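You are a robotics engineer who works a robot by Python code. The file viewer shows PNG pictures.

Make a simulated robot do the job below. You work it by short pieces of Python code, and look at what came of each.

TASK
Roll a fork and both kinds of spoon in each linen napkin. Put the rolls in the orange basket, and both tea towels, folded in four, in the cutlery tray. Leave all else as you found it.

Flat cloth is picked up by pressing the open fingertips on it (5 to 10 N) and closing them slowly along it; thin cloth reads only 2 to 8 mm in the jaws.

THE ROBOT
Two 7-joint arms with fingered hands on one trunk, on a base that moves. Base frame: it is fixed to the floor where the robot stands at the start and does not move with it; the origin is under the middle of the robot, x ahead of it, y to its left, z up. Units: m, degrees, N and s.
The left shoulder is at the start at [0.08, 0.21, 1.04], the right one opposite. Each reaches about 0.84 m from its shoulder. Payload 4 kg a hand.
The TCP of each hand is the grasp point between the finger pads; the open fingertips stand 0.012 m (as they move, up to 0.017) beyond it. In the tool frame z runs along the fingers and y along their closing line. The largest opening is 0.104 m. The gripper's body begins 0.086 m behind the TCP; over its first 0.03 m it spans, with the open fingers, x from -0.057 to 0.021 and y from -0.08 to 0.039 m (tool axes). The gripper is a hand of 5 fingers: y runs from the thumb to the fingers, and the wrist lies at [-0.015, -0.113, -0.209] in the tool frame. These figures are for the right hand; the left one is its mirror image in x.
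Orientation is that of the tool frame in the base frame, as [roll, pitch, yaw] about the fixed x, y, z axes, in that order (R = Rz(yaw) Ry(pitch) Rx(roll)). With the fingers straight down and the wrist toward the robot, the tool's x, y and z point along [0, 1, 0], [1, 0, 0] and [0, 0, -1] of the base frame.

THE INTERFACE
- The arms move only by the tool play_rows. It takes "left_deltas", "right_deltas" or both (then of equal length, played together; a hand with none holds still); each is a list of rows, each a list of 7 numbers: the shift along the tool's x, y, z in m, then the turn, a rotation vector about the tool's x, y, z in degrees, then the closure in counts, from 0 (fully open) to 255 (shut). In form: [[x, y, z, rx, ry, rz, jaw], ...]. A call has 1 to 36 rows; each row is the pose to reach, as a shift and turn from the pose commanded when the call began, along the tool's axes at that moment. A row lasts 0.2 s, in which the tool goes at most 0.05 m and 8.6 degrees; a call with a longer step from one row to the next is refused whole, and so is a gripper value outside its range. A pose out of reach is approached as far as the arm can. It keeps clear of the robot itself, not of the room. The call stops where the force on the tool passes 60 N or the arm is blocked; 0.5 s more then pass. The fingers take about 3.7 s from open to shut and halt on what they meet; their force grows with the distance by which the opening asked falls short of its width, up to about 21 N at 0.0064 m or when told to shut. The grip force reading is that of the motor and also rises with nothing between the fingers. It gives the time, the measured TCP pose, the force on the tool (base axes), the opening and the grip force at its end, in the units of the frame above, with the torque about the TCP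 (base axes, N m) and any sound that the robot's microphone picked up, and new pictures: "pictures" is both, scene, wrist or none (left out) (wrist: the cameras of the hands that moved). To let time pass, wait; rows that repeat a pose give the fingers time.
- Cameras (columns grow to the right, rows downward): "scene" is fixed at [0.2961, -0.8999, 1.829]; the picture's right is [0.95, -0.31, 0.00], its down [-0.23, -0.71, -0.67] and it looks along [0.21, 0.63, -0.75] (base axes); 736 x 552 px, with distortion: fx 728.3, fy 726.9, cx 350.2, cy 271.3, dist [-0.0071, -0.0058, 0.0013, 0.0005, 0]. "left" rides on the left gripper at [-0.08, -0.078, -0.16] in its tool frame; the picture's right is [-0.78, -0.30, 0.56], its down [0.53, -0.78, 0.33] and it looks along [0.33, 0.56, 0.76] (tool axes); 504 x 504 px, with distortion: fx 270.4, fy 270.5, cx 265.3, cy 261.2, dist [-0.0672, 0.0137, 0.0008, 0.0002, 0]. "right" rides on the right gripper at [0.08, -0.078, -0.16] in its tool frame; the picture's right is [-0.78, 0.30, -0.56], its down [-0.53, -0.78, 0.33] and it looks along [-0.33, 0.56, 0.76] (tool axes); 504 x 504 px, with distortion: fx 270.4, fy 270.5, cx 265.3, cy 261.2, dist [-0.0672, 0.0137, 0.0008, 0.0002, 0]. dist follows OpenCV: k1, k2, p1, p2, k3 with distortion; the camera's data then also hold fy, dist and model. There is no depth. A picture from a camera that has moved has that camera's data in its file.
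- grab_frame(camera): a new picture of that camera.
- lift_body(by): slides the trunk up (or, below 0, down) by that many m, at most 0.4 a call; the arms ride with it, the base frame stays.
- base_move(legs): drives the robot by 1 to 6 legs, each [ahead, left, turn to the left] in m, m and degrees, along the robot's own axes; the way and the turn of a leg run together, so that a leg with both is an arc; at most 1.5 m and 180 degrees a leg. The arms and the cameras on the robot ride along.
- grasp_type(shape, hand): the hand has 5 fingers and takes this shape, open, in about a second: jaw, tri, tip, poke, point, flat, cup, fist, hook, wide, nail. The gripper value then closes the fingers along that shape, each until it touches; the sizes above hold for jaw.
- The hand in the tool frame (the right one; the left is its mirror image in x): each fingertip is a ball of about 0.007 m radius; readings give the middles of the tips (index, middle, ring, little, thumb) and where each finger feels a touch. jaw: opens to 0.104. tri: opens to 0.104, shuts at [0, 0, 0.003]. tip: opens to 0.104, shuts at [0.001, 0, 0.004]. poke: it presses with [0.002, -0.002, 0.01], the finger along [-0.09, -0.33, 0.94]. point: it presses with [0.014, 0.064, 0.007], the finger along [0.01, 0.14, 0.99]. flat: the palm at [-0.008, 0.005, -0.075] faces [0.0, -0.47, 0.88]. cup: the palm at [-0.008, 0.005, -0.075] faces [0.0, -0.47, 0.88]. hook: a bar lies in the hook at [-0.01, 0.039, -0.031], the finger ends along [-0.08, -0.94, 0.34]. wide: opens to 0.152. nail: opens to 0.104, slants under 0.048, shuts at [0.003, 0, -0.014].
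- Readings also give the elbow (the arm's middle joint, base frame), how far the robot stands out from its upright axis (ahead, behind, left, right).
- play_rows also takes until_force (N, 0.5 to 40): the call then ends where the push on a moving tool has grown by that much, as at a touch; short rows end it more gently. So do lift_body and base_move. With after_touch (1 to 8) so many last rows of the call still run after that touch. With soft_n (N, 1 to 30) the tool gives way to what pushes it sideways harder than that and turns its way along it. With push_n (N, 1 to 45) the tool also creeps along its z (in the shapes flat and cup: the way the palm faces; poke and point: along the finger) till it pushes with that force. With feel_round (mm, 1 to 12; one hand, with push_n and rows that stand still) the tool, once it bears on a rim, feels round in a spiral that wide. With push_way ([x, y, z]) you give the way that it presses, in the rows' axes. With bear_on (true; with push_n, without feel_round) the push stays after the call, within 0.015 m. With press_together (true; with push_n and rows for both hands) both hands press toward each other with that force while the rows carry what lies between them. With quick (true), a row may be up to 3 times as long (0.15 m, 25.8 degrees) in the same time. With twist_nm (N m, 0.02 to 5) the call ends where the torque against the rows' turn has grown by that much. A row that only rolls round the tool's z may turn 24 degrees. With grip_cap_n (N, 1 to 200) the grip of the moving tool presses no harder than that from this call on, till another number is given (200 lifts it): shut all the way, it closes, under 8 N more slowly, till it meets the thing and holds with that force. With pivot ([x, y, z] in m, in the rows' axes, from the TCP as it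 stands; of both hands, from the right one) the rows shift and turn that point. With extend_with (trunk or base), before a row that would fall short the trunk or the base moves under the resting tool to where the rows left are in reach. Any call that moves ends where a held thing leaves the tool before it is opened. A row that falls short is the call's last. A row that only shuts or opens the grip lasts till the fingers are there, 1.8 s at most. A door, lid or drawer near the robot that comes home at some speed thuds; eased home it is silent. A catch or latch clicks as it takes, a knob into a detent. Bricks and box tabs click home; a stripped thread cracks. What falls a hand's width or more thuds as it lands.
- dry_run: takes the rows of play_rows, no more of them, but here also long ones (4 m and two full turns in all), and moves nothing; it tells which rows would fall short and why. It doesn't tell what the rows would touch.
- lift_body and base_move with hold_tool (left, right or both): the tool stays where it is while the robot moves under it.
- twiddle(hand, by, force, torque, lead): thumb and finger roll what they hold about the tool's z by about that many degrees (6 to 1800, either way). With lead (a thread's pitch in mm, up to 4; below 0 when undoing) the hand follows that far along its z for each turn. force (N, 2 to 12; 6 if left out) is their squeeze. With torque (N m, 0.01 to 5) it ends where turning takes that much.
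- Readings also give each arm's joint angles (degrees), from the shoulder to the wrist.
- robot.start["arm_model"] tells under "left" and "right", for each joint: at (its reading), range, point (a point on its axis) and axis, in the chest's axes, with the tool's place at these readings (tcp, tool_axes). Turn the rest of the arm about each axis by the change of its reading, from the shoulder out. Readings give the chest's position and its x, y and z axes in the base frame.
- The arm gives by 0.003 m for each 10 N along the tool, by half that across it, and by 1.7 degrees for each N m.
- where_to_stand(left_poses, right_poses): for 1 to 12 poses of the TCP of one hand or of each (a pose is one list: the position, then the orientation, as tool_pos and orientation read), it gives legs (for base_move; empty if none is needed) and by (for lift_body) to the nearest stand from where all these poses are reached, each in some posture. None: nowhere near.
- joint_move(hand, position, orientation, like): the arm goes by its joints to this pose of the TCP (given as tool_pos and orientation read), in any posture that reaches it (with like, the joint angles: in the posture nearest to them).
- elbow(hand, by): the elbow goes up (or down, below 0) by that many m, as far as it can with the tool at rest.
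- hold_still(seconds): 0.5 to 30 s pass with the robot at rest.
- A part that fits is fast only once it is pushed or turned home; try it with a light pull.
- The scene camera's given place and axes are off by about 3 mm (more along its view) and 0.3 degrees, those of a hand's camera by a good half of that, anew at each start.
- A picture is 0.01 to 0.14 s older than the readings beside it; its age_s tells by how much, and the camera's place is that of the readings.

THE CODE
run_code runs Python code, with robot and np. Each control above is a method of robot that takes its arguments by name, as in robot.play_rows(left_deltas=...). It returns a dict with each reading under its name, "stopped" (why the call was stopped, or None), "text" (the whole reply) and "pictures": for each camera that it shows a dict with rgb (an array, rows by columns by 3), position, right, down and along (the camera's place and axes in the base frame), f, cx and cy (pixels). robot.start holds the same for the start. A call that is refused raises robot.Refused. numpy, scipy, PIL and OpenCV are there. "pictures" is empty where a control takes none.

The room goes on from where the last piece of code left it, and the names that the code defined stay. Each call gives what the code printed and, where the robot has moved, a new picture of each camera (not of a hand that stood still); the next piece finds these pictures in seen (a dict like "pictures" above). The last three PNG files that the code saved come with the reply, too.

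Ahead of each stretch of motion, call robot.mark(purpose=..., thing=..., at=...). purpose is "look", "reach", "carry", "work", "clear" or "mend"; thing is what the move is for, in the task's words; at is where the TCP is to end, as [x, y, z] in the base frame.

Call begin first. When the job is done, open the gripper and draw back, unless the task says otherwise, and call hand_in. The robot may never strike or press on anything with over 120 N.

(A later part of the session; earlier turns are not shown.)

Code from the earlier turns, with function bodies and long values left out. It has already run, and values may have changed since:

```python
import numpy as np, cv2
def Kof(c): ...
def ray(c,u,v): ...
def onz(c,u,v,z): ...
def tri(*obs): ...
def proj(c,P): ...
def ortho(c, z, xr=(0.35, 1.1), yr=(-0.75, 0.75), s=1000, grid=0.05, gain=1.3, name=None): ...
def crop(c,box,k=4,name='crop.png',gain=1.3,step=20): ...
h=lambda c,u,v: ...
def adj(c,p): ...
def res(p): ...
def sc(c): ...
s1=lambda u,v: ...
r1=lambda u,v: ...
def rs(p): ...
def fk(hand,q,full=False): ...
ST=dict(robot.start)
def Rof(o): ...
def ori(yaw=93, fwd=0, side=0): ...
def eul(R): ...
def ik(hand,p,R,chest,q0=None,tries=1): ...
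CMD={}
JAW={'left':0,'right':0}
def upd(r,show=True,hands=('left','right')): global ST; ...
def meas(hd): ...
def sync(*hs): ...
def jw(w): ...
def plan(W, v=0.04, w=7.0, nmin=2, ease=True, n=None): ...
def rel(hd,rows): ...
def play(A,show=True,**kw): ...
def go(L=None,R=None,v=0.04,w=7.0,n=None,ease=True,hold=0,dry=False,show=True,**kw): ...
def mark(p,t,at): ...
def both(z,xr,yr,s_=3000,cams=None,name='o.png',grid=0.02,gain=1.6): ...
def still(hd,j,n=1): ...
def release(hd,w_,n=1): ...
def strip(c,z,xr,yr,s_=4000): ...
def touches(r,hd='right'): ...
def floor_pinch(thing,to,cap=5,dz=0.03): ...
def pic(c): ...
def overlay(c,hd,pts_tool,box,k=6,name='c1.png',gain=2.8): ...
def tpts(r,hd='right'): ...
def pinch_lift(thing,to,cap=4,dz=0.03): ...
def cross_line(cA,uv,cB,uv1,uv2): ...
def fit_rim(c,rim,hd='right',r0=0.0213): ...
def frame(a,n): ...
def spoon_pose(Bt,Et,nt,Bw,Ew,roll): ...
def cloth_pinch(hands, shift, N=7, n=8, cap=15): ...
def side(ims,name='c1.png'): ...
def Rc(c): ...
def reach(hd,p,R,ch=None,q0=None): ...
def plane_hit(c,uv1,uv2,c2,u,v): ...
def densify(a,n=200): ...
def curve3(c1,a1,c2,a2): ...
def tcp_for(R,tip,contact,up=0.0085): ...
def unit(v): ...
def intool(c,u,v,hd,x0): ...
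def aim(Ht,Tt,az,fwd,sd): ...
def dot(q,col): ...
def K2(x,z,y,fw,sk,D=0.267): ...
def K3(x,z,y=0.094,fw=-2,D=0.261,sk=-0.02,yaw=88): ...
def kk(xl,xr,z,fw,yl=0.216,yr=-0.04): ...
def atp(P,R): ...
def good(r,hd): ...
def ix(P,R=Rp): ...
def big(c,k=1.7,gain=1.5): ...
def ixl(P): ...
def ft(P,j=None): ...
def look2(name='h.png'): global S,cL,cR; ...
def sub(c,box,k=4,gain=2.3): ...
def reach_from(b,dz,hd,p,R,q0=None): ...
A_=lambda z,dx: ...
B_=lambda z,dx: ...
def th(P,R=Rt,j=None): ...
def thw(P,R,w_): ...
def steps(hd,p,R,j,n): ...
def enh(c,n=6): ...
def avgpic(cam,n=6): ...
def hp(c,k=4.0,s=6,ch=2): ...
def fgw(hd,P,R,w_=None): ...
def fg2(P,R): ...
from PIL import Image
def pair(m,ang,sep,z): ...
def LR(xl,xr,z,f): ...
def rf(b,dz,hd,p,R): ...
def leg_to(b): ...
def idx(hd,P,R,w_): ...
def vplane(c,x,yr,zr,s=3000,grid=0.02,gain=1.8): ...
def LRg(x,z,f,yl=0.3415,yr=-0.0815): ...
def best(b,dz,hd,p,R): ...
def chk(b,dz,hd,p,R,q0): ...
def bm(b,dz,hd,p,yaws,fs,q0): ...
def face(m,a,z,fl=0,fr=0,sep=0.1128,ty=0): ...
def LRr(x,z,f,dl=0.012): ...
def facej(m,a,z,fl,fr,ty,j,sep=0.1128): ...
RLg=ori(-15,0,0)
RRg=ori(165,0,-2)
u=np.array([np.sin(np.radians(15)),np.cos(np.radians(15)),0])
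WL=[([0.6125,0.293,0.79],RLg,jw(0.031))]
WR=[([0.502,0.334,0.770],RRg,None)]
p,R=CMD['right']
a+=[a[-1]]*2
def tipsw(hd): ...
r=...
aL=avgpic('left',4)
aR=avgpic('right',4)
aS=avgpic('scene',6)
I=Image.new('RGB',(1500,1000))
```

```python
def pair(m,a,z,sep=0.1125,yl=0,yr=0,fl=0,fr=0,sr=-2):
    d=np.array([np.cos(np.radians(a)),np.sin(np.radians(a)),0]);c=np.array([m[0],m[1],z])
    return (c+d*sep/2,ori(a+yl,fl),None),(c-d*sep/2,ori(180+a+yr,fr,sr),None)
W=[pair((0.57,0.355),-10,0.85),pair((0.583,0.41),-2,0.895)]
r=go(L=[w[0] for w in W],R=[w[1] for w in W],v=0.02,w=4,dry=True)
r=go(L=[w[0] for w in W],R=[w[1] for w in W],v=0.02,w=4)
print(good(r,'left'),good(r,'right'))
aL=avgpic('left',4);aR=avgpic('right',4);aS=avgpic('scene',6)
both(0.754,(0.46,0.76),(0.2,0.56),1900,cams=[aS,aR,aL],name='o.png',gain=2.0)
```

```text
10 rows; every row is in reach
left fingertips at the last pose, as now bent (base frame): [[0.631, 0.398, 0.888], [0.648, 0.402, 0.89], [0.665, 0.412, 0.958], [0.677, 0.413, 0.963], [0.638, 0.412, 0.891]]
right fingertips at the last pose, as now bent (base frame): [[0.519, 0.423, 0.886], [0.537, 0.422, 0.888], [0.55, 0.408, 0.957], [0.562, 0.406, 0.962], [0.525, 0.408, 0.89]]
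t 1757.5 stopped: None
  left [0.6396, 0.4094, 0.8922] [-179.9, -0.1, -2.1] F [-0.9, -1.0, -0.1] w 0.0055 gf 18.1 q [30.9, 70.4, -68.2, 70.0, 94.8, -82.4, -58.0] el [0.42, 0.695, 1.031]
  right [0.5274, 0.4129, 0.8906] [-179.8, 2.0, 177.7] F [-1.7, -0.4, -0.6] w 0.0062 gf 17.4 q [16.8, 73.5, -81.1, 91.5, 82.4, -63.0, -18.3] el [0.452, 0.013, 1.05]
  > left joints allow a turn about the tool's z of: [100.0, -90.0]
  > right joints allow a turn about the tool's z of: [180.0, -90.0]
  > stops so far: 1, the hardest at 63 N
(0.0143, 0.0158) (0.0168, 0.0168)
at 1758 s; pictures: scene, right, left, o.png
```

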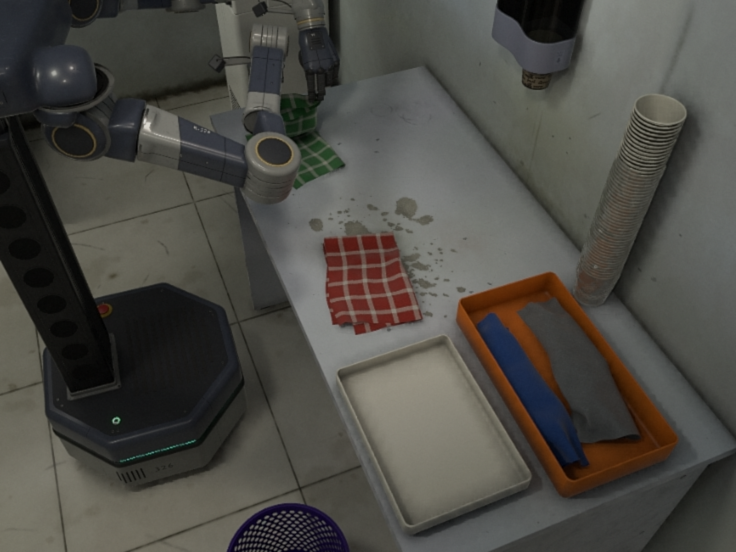

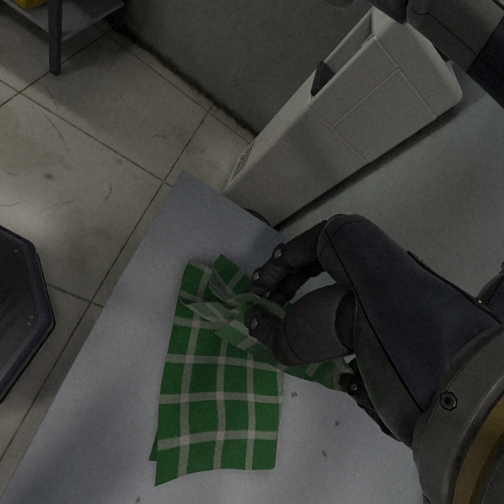

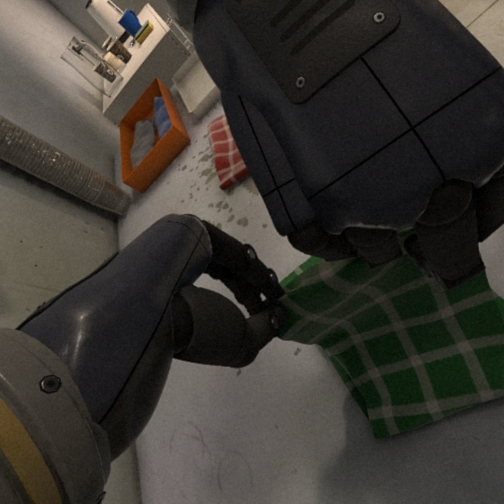

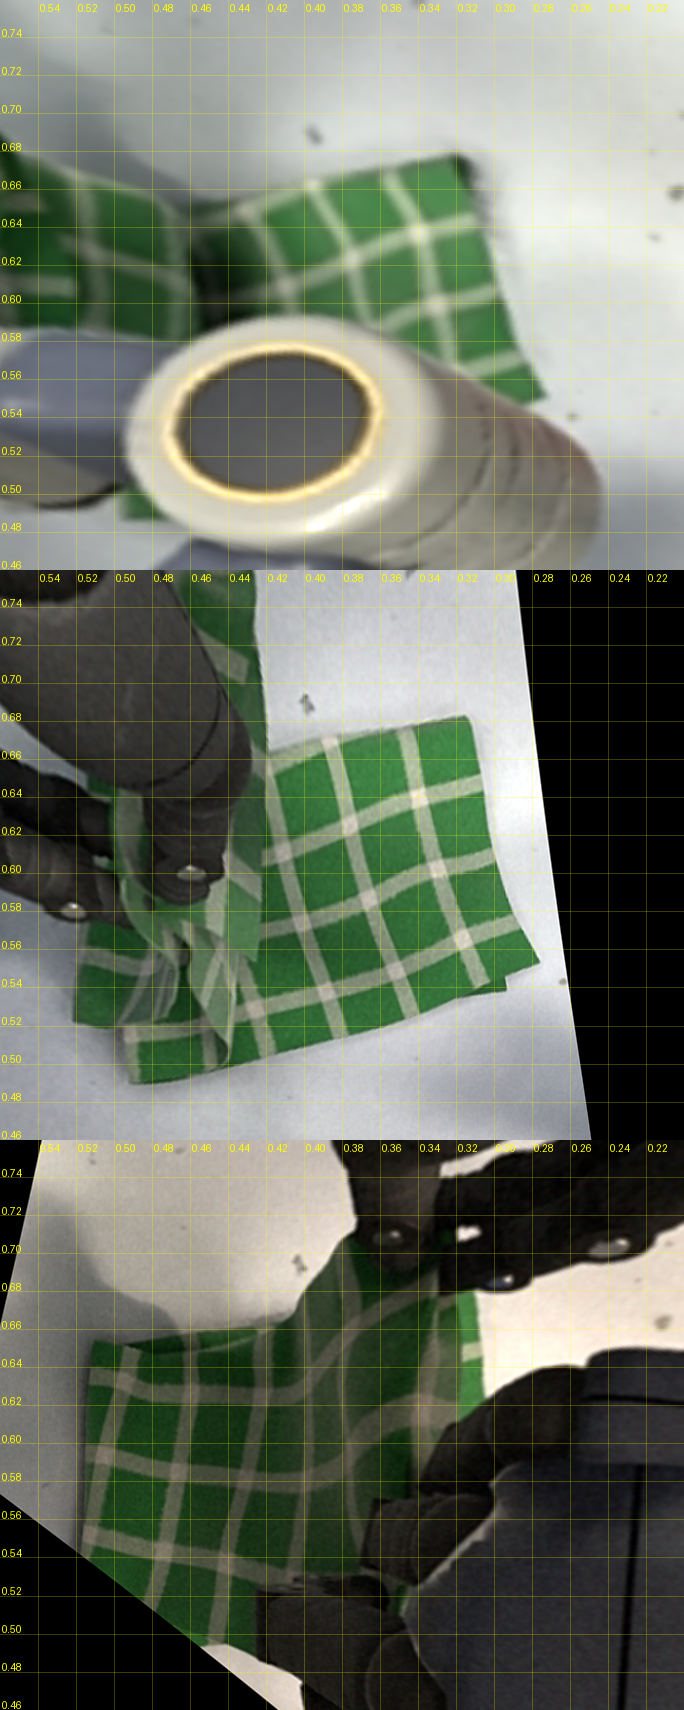

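```python
W=[pair((0.572,0.455),-1,0.925,yl=4,yr=4),pair((0.565,0.485),0,0.938,yl=7,yr=7)]
r=go(L=[w[0] for w in W],R=[w[1] for w in W],v=0.02,w=4,dry=True)
r=go(L=[w[0] for w in W],R=[w[1] for w in W],v=0.02,w=4)
print(good(r,'left'),good(r,'right'))
aL=avgpic('left',4);aR=avgpic('right',4);aS=avgpic('scene',6)
both(0.754,(0.46,0.76),(0.2,0.56),1900,cams=[aS,aR,aL],name='o.png',gain=2.0)
```

```text
7 rows; every row is in reach
left fingertips at the last pose, as now bent (base frame): [[0.615, 0.474, 0.931], [0.631, 0.48, 0.933], [0.646, 0.492, 1.002], [0.657, 0.496, 1.007], [0.619, 0.488, 0.934]]
right fingertips at the last pose, as now bent (base frame): [[0.499, 0.495, 0.929], [0.517, 0.496, 0.931], [0.532, 0.485, 0.999], [0.544, 0.485, 1.005], [0.507, 0.481, 0.932]]
t 1759.4 stopped: None
  left [0.6216, 0.4856, 0.9351] [-179.8, -0.2, 7.1] F [-1.0, -1.1, -0.3] w 0.0053 gf 17.6 q [44.4, 72.4, -65.6, 79.8, 96.3, -86.4, -50.8] el [0.38, 0.746, 1.039]
  right [0.5093, 0.4863, 0.9329] [-179.6, 2.1, -173.3] F [-0.7, -0.4, -0.5] w 0.0062 gf 18.0 q [1.9, 79.8, -76.5, 81.6, 88.7, -66.5, -21.9] el [0.478, 0.085, 1.08]
  > left joints allow a turn about the tool's z of: [120.0, -90.0]
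  > right joints allow a turn about the tool's z of: [180.0, -80.0]
  > stops so far: 1, the hardest at 63 N
(0.0143, 0.0147) (0.0168, 0.0168)
at 1760 s; pictures: scene, right, left, o.png
```

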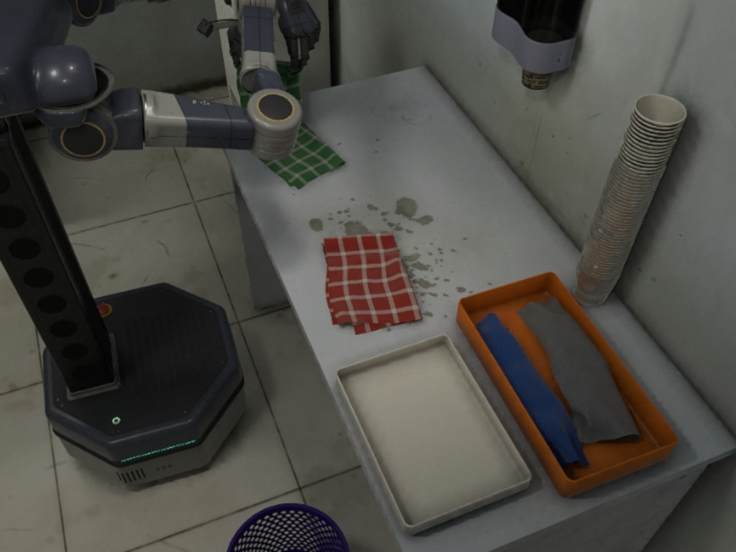

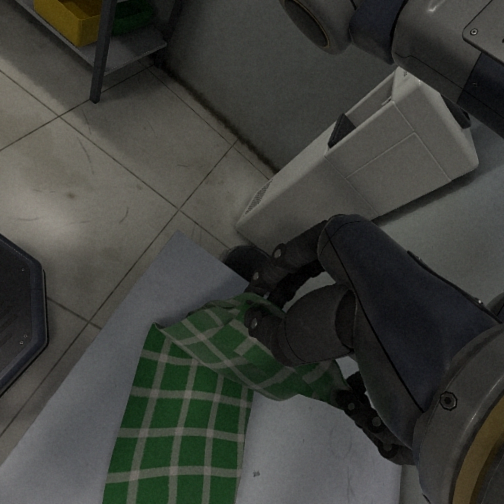

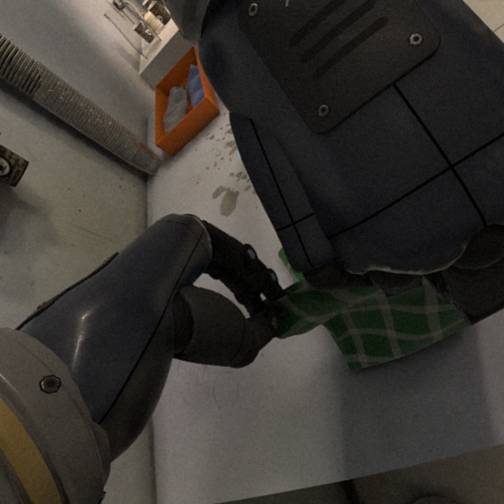

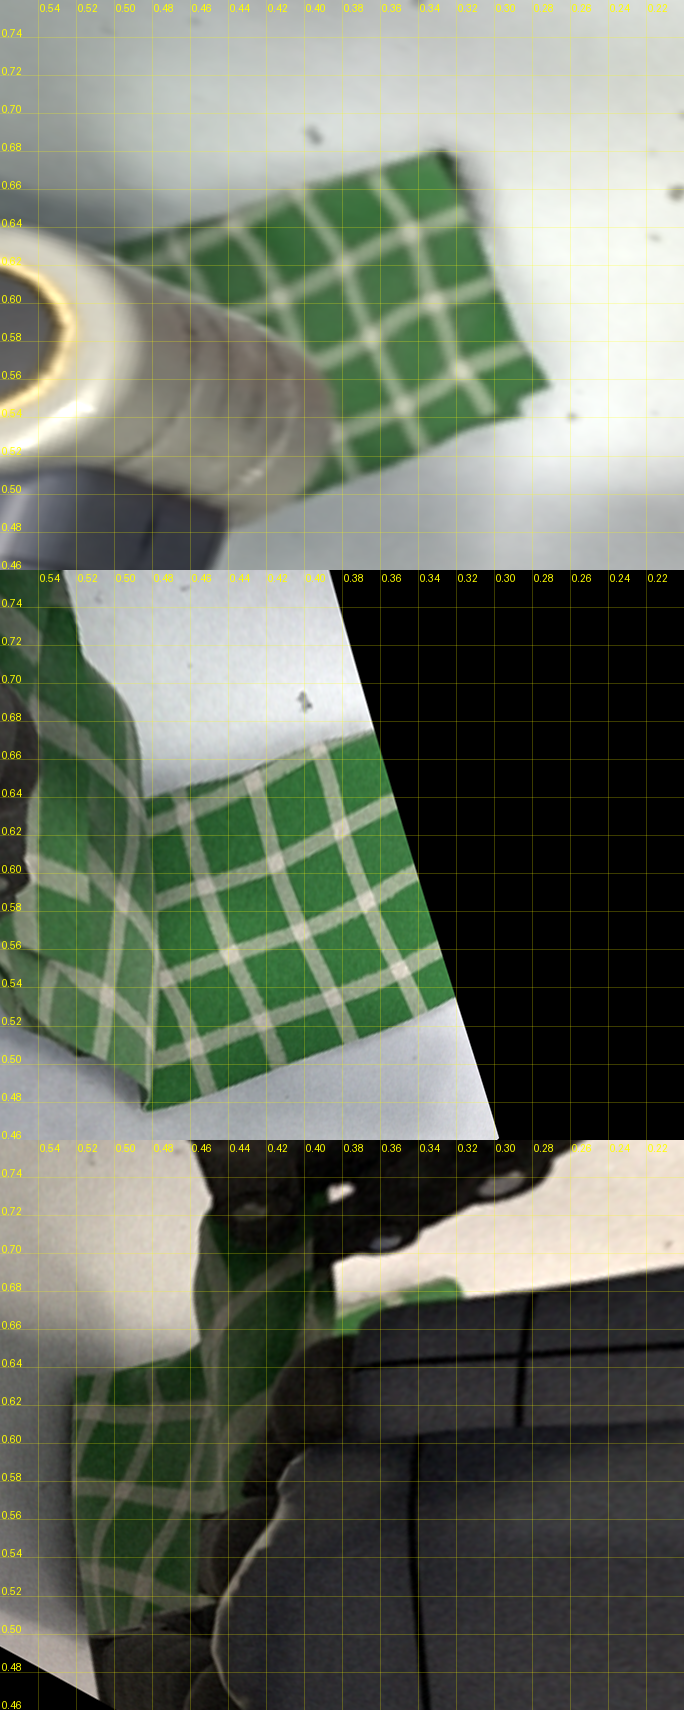

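```python
WL=[([0.607,0.527,0.958],ori(18,0),None)];WR=[([0.500,0.490,0.932],ori(198,0,-2),None)]
r=go(L=WL,R=WR,v=0.016,w=4,dry=True)
r=go(L=WL,R=WR,v=0.016,w=4)
print(good(r,'left'),good(r,'right'))
aL=avgpic('left',4);aR=avgpic('right',4);aS=avgpic('scene',6)
both(0.754,(0.44,0.74),(0.22,0.60),1900,cams=[aS,aR,aL],name='o.png',gain=2.0)
```

```text
6 rows; every row is in reach
left fingertips at the last pose, as now bent (base frame): [[0.603, 0.516, 0.951], [0.618, 0.524, 0.954], [0.63, 0.539, 1.022], [0.64, 0.544, 1.027], [0.604, 0.53, 0.955]]
right fingertips at the last pose, as now bent (base frame): [[0.489, 0.498, 0.923], [0.506, 0.502, 0.925], [0.523, 0.495, 0.993], [0.535, 0.496, 0.999], [0.499, 0.485, 0.926]]
t 1761.2 stopped: None
  left [0.6072, 0.5279, 0.9553] [-179.9, -0.2, 18.2] F [-1.9, -0.1, -0.5] w 0.0053 gf 17.8 q [53.0, 72.3, -63.5, 86.9, 94.4, -86.8, -41.4] el [0.346, 0.772, 1.038]
  right [0.5005, 0.4917, 0.9272] [-179.8, 2.1, -161.9] F [0.3, 0.0, 0.3] w 0.0062 gf 17.7 q [-0.6, 79.0, -75.6, 76.9, 94.9, -69.6, -36.3] el [0.478, 0.098, 1.075]
  > left joints allow a turn about the tool's z of: [130.0, -110.0]
  > right joints allow a turn about the tool's z of: [200.0, -80.0]
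  > stops so far: 1, the hardest at 63 N
(0.0143, 0.0147) (0.0168, 0.0168)
at 1761 s; pictures: scene, right, left, o.png
```

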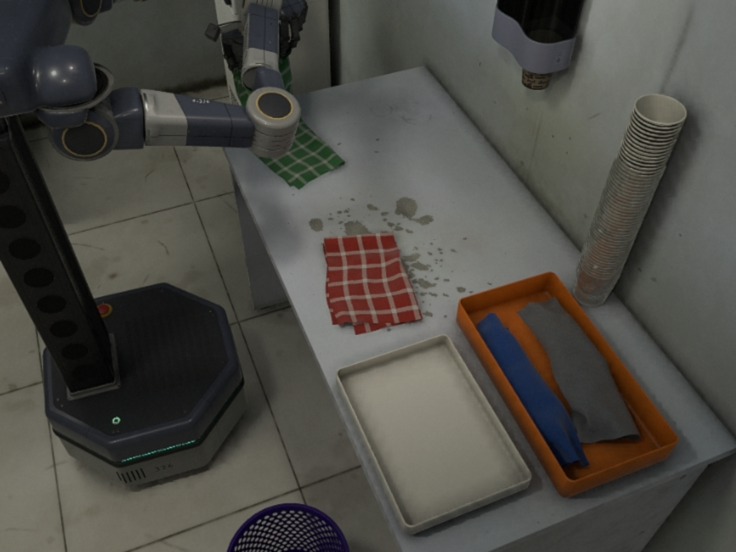

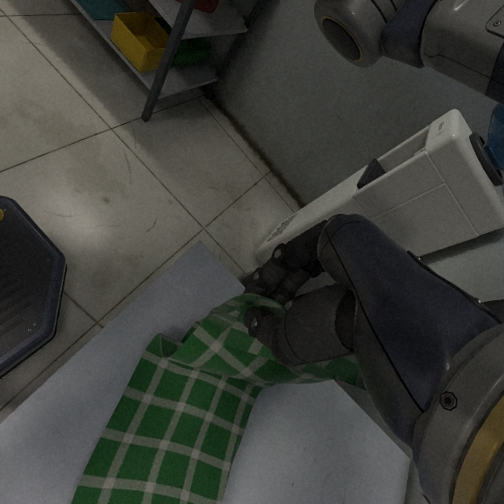

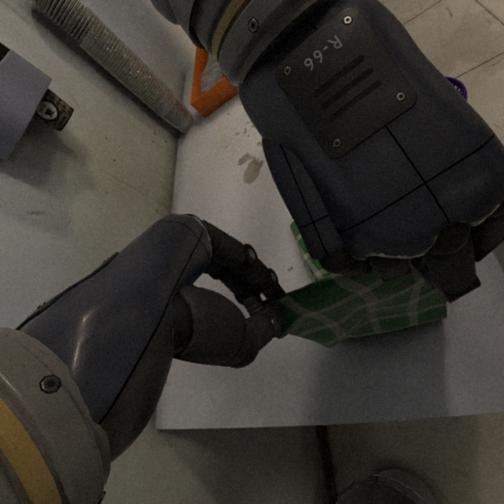

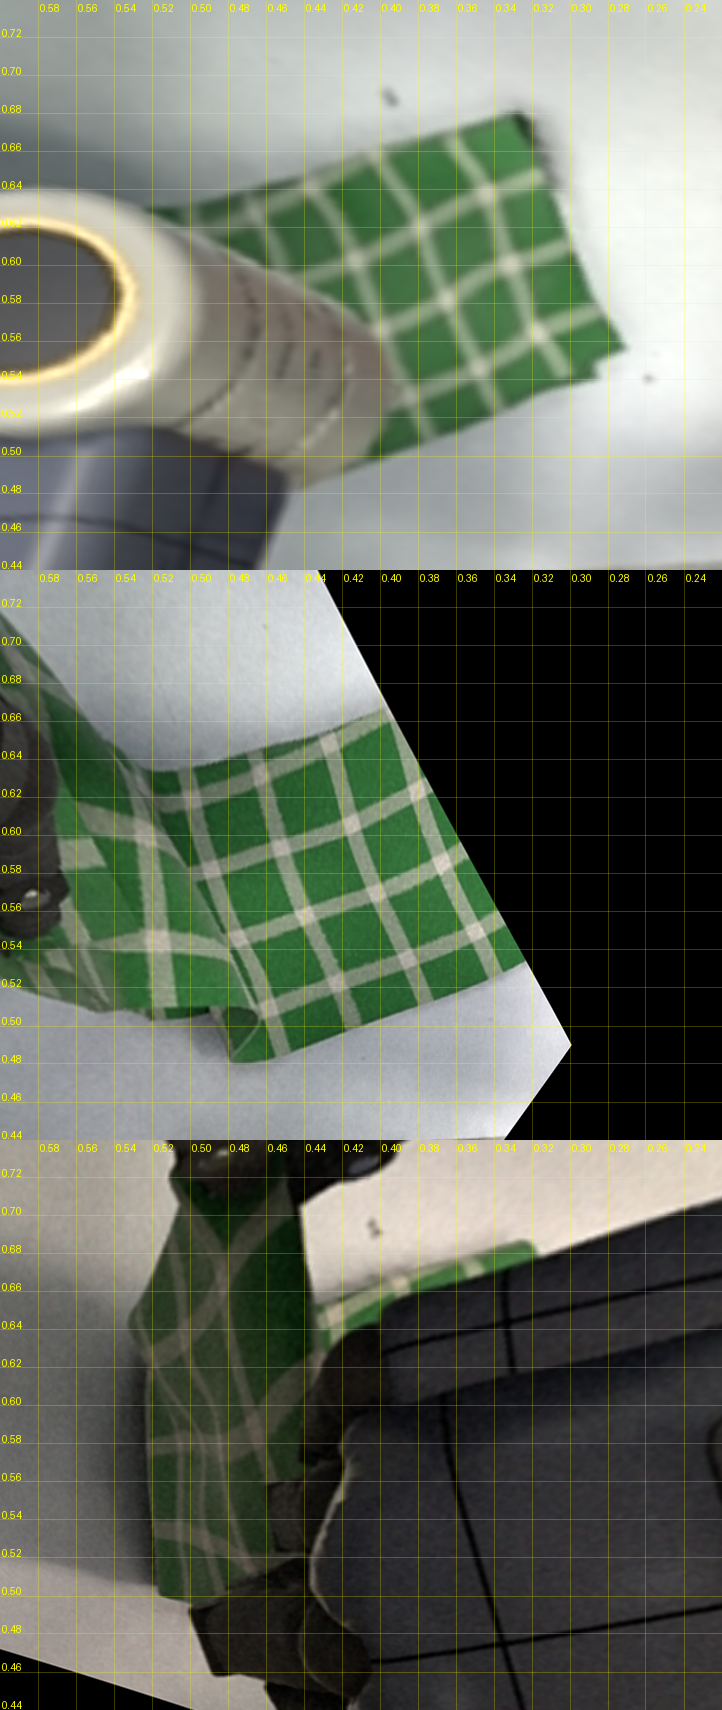

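```python
mark('work','green tea towel',[0.646,0.352,0.775])
RLq=ori(17,0);RRq=ori(197,0,-2)
WL=[([0.628,0.44,0.915],RLq,None),([0.642,0.372,0.845],RLq,None),([0.647,0.349,0.808],RLq,None)]
WR=[([0.518,0.415,0.895],RRq,None),([0.530,0.360,0.840],RRq,None),([0.535,0.340,0.808],RRq,None)]
r=go(L=WL,R=WR,v=0.022,w=4,dry=True)
```

```text
13 rows; every row is in reach
left fingertips at the last pose, as now bent (base frame): [[0.643, 0.338, 0.801], [0.658, 0.346, 0.803], [0.67, 0.361, 0.871], [0.681, 0.366, 0.876], [0.645, 0.353, 0.804]]
right fingertips at the last pose, as now bent (base frame): [[0.524, 0.348, 0.8], [0.542, 0.352, 0.801], [0.558, 0.344, 0.87], [0.57, 0.345, 0.875], [0.534, 0.335, 0.803]]
at 1761 s; pictures: scene
```

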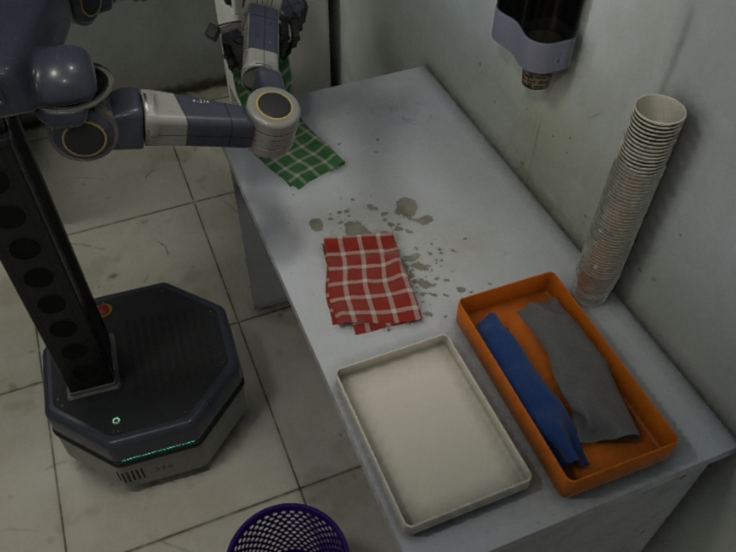

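```python
r=go(L=WL,R=WR,v=0.022,w=4)
print(good(r,'left'),good(r,'right'))
aL=avgpic('left',4);aR=avgpic('right',4);aS=avgpic('scene',6)
both(0.755,(0.44,0.74),(0.22,0.60),1900,cams=[aS,aR,aL],name='o.png',gain=2.0)
I=Image.new('RGB',(1500,1000));I.paste(sub(aR,(150,170,400,500),3,2.8),(0,0));I.paste(sub(aL,(200,170,450,500),3,2.8),(750,0));I.save('h.png')
```

```text
t 1764.4 stopped: None
  left [0.6481, 0.3496, 0.8041] [180.0, -0.3, 17.1] F [1.0, 1.2, 0.7] w 0.0053 gf 18.0 q [27.4, 60.8, -76.0, 72.6, 78.7, -61.9, -36.6] el [0.411, 0.672, 0.988]
  right [0.5358, 0.3402, 0.8043] [-179.8, 2.1, -163.0] F [-0.2, 0.6, -1.3] w 0.0059 gf 17.7 q [26.1, 62.9, -84.8, 82.8, 91.8, -68.2, -58.6] el [0.413, -0.02, 1.0]
  > left joints allow a turn about the tool's z of: [80.0, -80.0]
  > right joints allow a turn about the tool's z of: [140.0, -70.0]
  > stops so far: 1, the hardest at 63 N
(0.0143, 0.0147) (0.0168, 0.0168)
at 1765 s; pictures: scene, right, left, o.png, h.png
```

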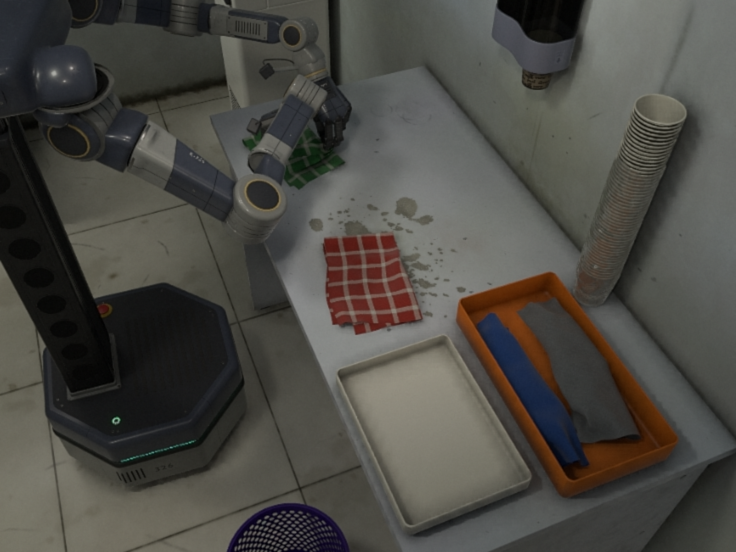

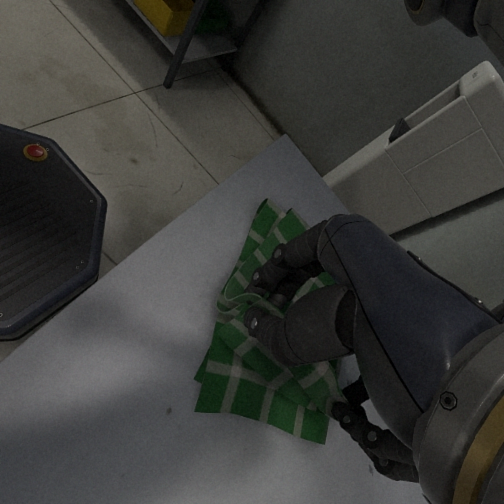

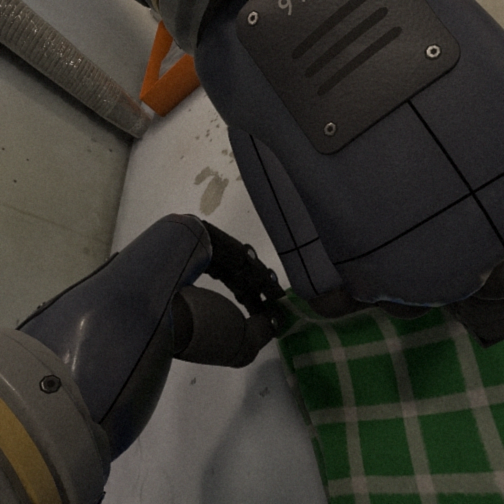

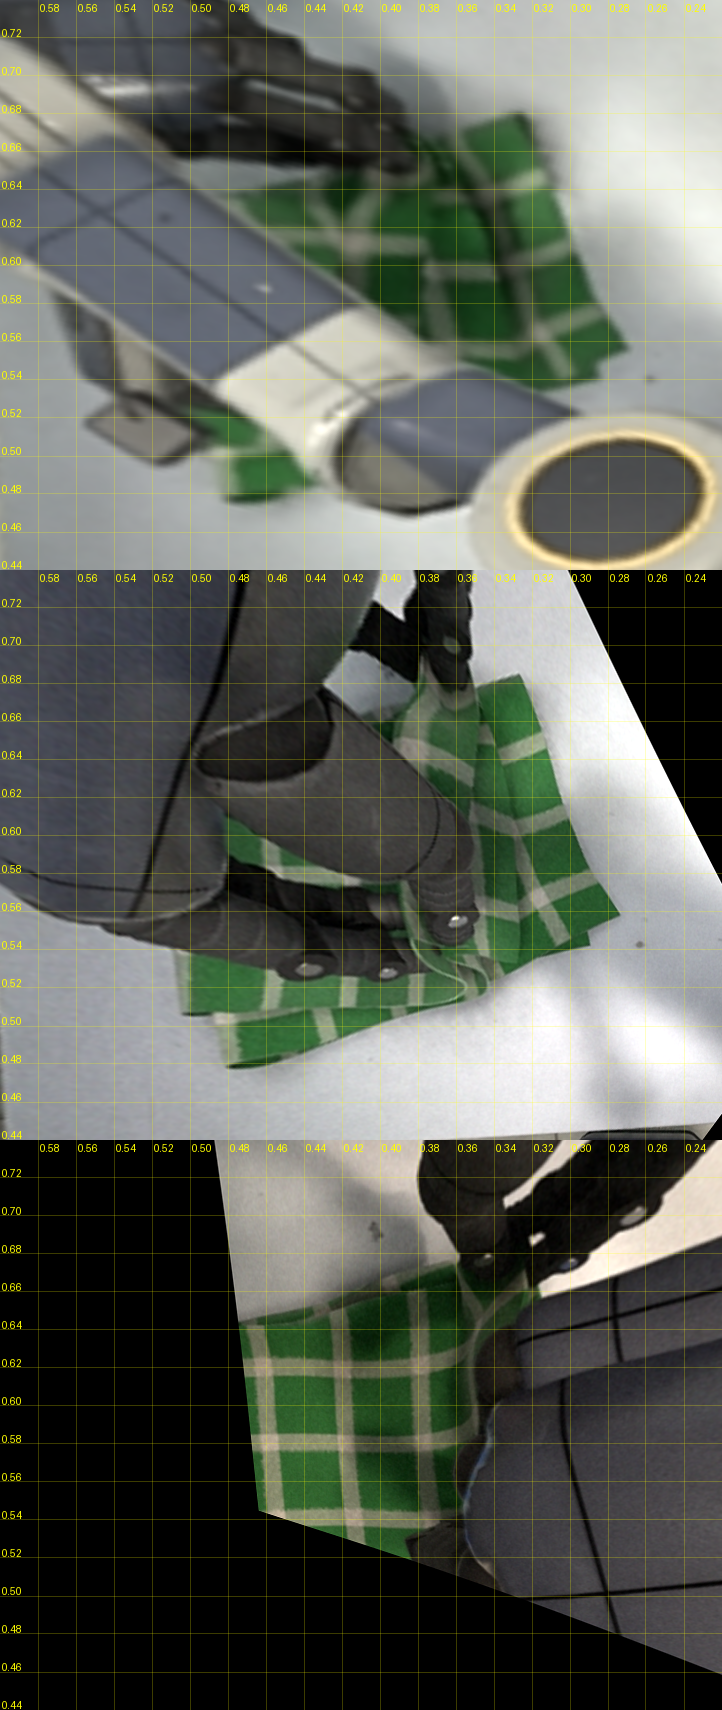

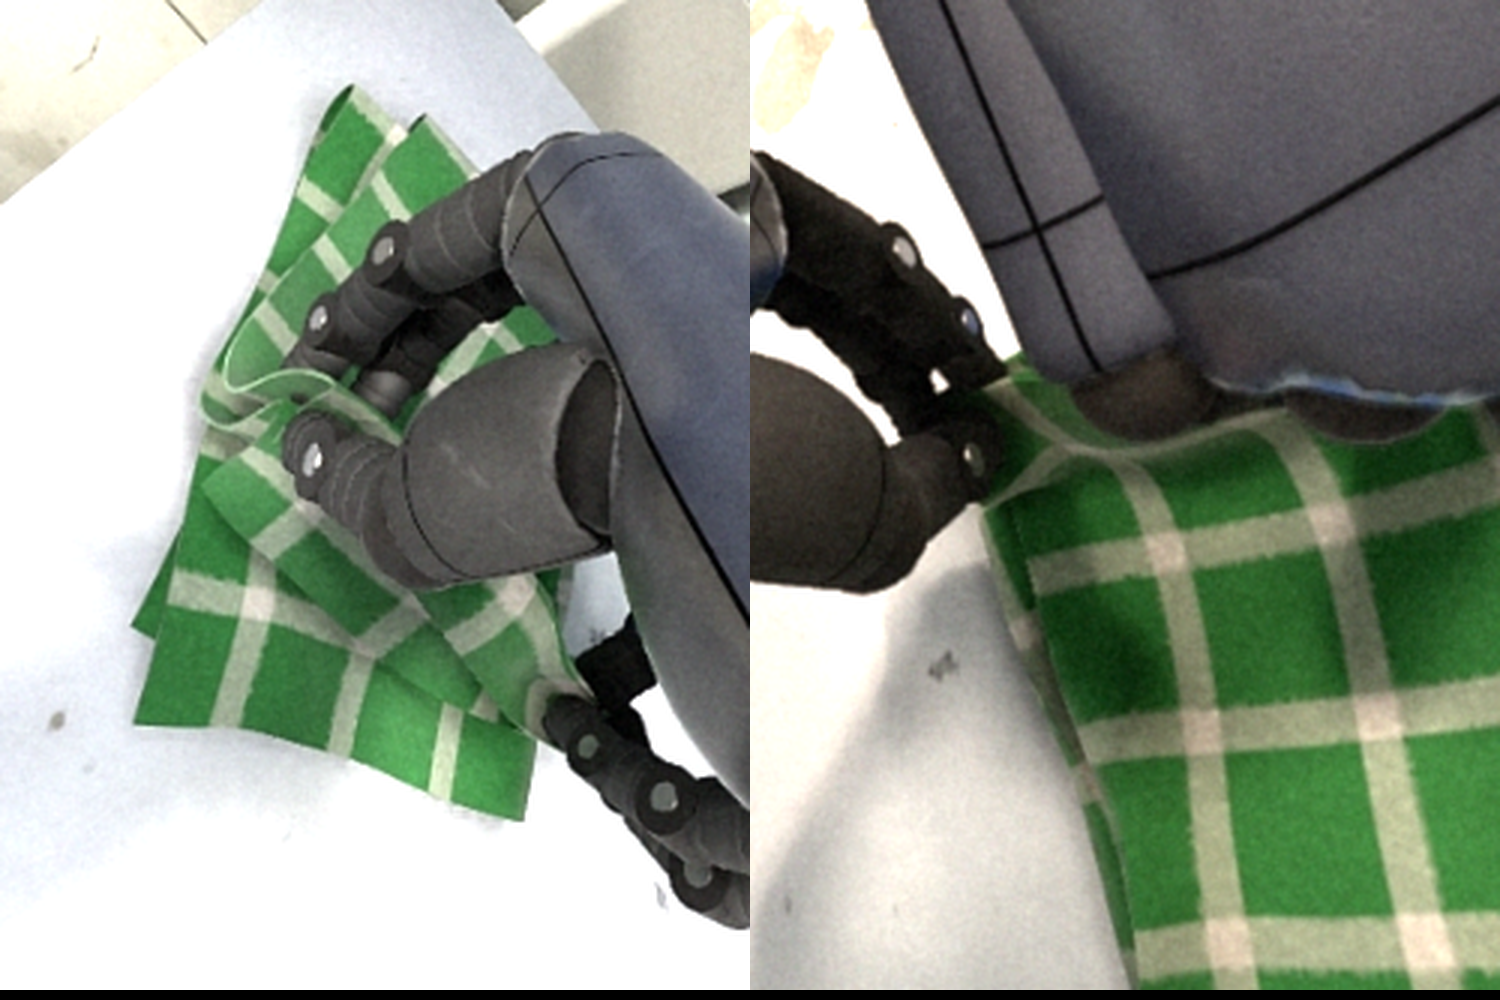

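```python
WL=[([0.650,0.342,0.802],RLq,None),([0.650,0.344,0.774],RLq,None)]
WR=[([0.539,0.327,0.804],RRq,None),([0.539,0.329,0.774],RRq,None)]
r=go(L=WL,R=WR,v=0.012,show=False)
ey=np.array([-np.sin(np.radians(17)),np.cos(np.radians(17)),0])
mark('clear','green tea towel',[0.655,0.33,0.82])
A={}
for hd in ('left','right'):
    p,R=CMD[hd]
    A[hd]=[(p+(-ey*0.012+np.array([0,0,0.001]))*(i+1)/4,R,255+(jw(0.036)-255)*(i+1)/4) for i in range(4)]
    A[hd]+=[A[hd][-1]]*2
r=play(A,show=False)
r=go(L=[(CMD['left'][0]+[0.002,-0.006,0.05],RLq,None)],R=[(CMD['right'][0]+[0.002,-0.006,0.05],RRq,None)],v=0.018)
aL=avgpic('left',4);aR=avgpic('right',4);aS=avgpic('scene',6)
both(0.757,(0.44,0.74),(0.22,0.60),1900,cams=[aS,aR,aL],name='o.png',gain=2.0)
I=Image.new('RGB',(1500,1000));I.paste(sub(aR,(150,170,400,500),3,2.8),(0,0));I.paste(sub(aL,(200,170,450,500),3,2.8),(750,0));I.save('h.png')
```

```text
t 1769.6 stopped: None
  left [0.6563, 0.3273, 0.8215] [179.9, -0.4, 17.1] F [-1.2, -0.7, -0.4] w 0.0348 gf 0.1 q [22.9, 63.2, -74.0, 70.4, 78.8, -62.6, -34.2] el [0.426, 0.656, 0.998]
  right [0.5451, 0.3117, 0.8209] [-179.8, 2.0, -163.0] F [-1.9, 0.9, -0.8] w 0.035 gf 0.1 q [29.9, 64.2, -83.0, 83.5, 93.9, -72.0, -61.1] el [0.406, -0.036, 1.006]
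  > left joints allow a turn about the tool's z of: [70.0, -80.0]
  > right joints allow a turn about the tool's z of: [140.0, -80.0]
  > stops so far: 1, the hardest at 63 N
at 1770 s; pictures: scene, right, left, o.png, h.png
```

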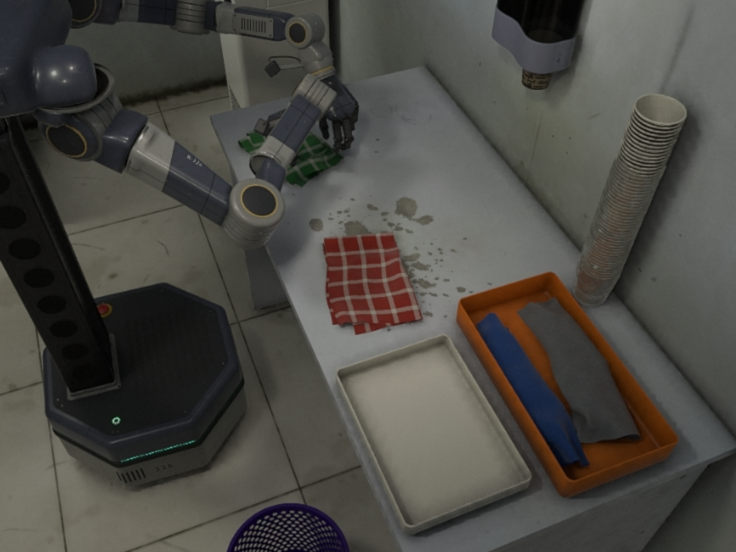

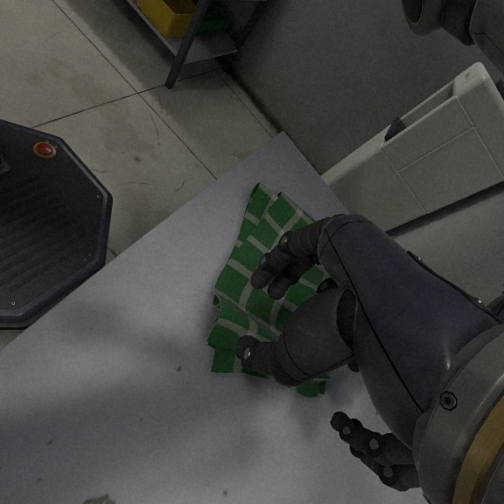

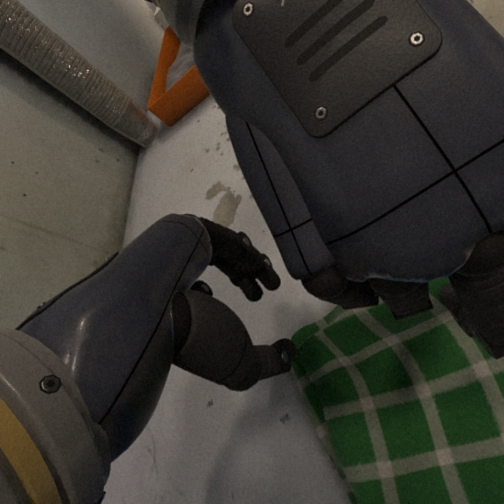

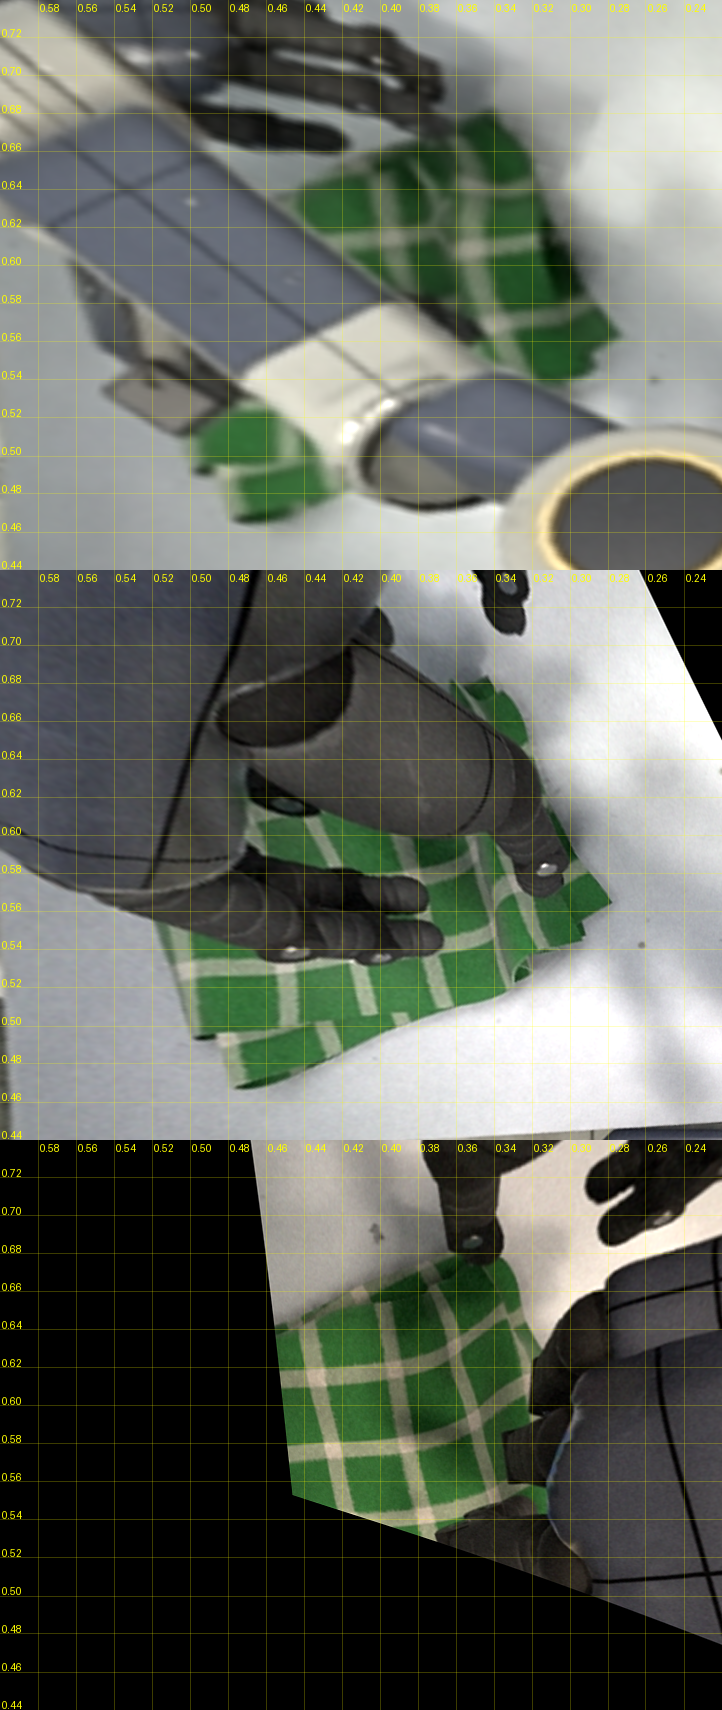

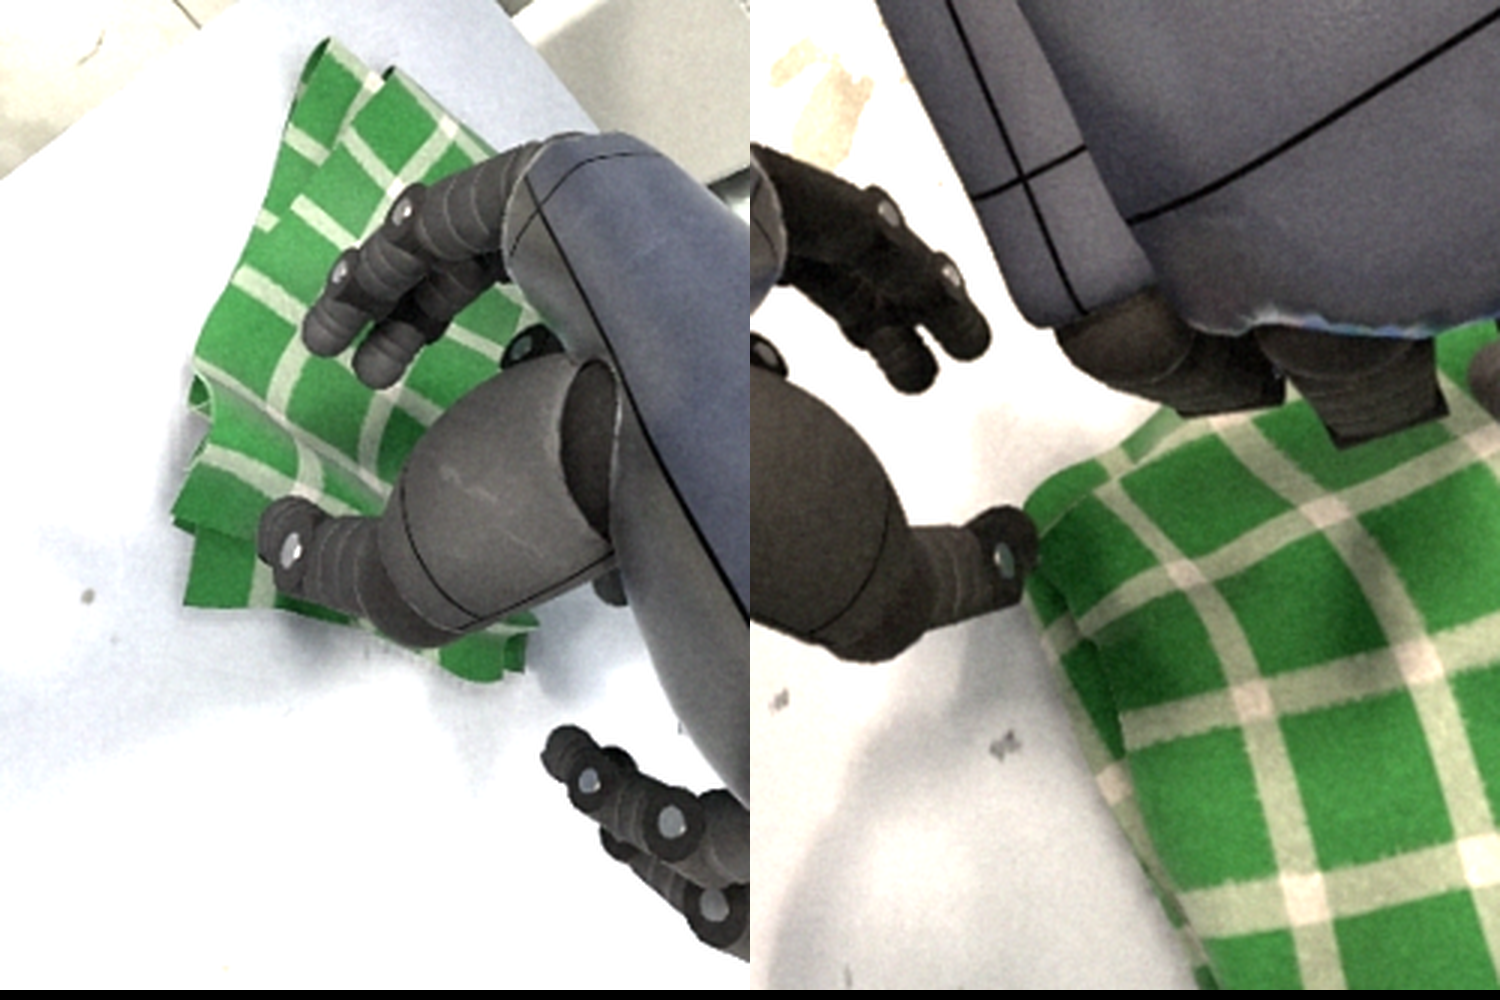

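```python
mark('reach','green tea towel',[0.647,0.381,0.77])
RLe=ori(22,0);RRe=ori(202,0,-3)
WL=[([0.650,0.37,0.815],RLe,jw(0.056)),([0.647,0.381,0.792],RLe,jw(0.056))]
WR=[([0.539,0.34,0.815],RRe,jw(0.06)),([0.536,0.349,0.792],RRe,jw(0.06))]
r=go(L=WL,R=WR,v=0.02,dry=True)
r=go(L=WL,R=WR,v=0.02)
aL=avgpic('left',4);aR=avgpic('right',4);aS=avgpic('scene',6)
both(0.757,(0.48,0.72),(0.24,0.46),2600,cams=[aS,aR,aL],name='o.png',gain=2.2)
I=Image.new('RGB',(1500,1000));I.paste(sub(aR,(150,170,400,500),3,2.8),(0,0));I.paste(sub(aL,(200,170,450,500),3,2.8),(750,0));I.save('h.png')
print(tipsw('left'),tipsw('right'))
```

```text
7 rows; every row is in reach
left fingertips at the last pose, as now bent (base frame): [[0.649, 0.356, 0.785], [0.666, 0.363, 0.785], [0.668, 0.398, 0.845], [0.679, 0.403, 0.851], [0.638, 0.406, 0.786]]
right fingertips at the last pose, as now bent (base frame): [[0.519, 0.369, 0.783], [0.536, 0.376, 0.784], [0.56, 0.352, 0.844], [0.571, 0.355, 0.852], [0.547, 0.325, 0.785]]
t 1771.4 stopped: None
  left [0.6482, 0.3818, 0.7891] [179.9, -0.2, 22.2] F [-0.6, -0.5, 0.6] w 0.0548 gf 0.1 q [33.2, 58.0, -77.4, 75.0, 75.8, -60.5, -34.9] el [0.39, 0.69, 0.976]
  right [0.5364, 0.3491, 0.7878] [180.0, 3.0, -157.9] F [0.1, 0.5, -0.7] w 0.0583 gf 0.0 q [23.3, 61.4, -84.8, 78.8, 92.6, -68.5, -65.7] el [0.416, -0.007, 0.994]
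  > left joints allow a turn about the tool's z of: [90.0, -90.0]
  > right joints allow a turn about the tool's z of: [150.0, -80.0]
  > stops so far: 1, the hardest at 63 N
[[0.653, 0.3462, 0.7845], [0.6695, 0.3525, 0.7849], [0.6343, 0.4148, 0.786]] [[0.5147, 0.3808, 0.7835], [0.5309, 0.3872, 0.7844], [0.5509, 0.3147, 0.7849]]
at 1771 s; pictures: scene, right, left, o.png, h.png
```

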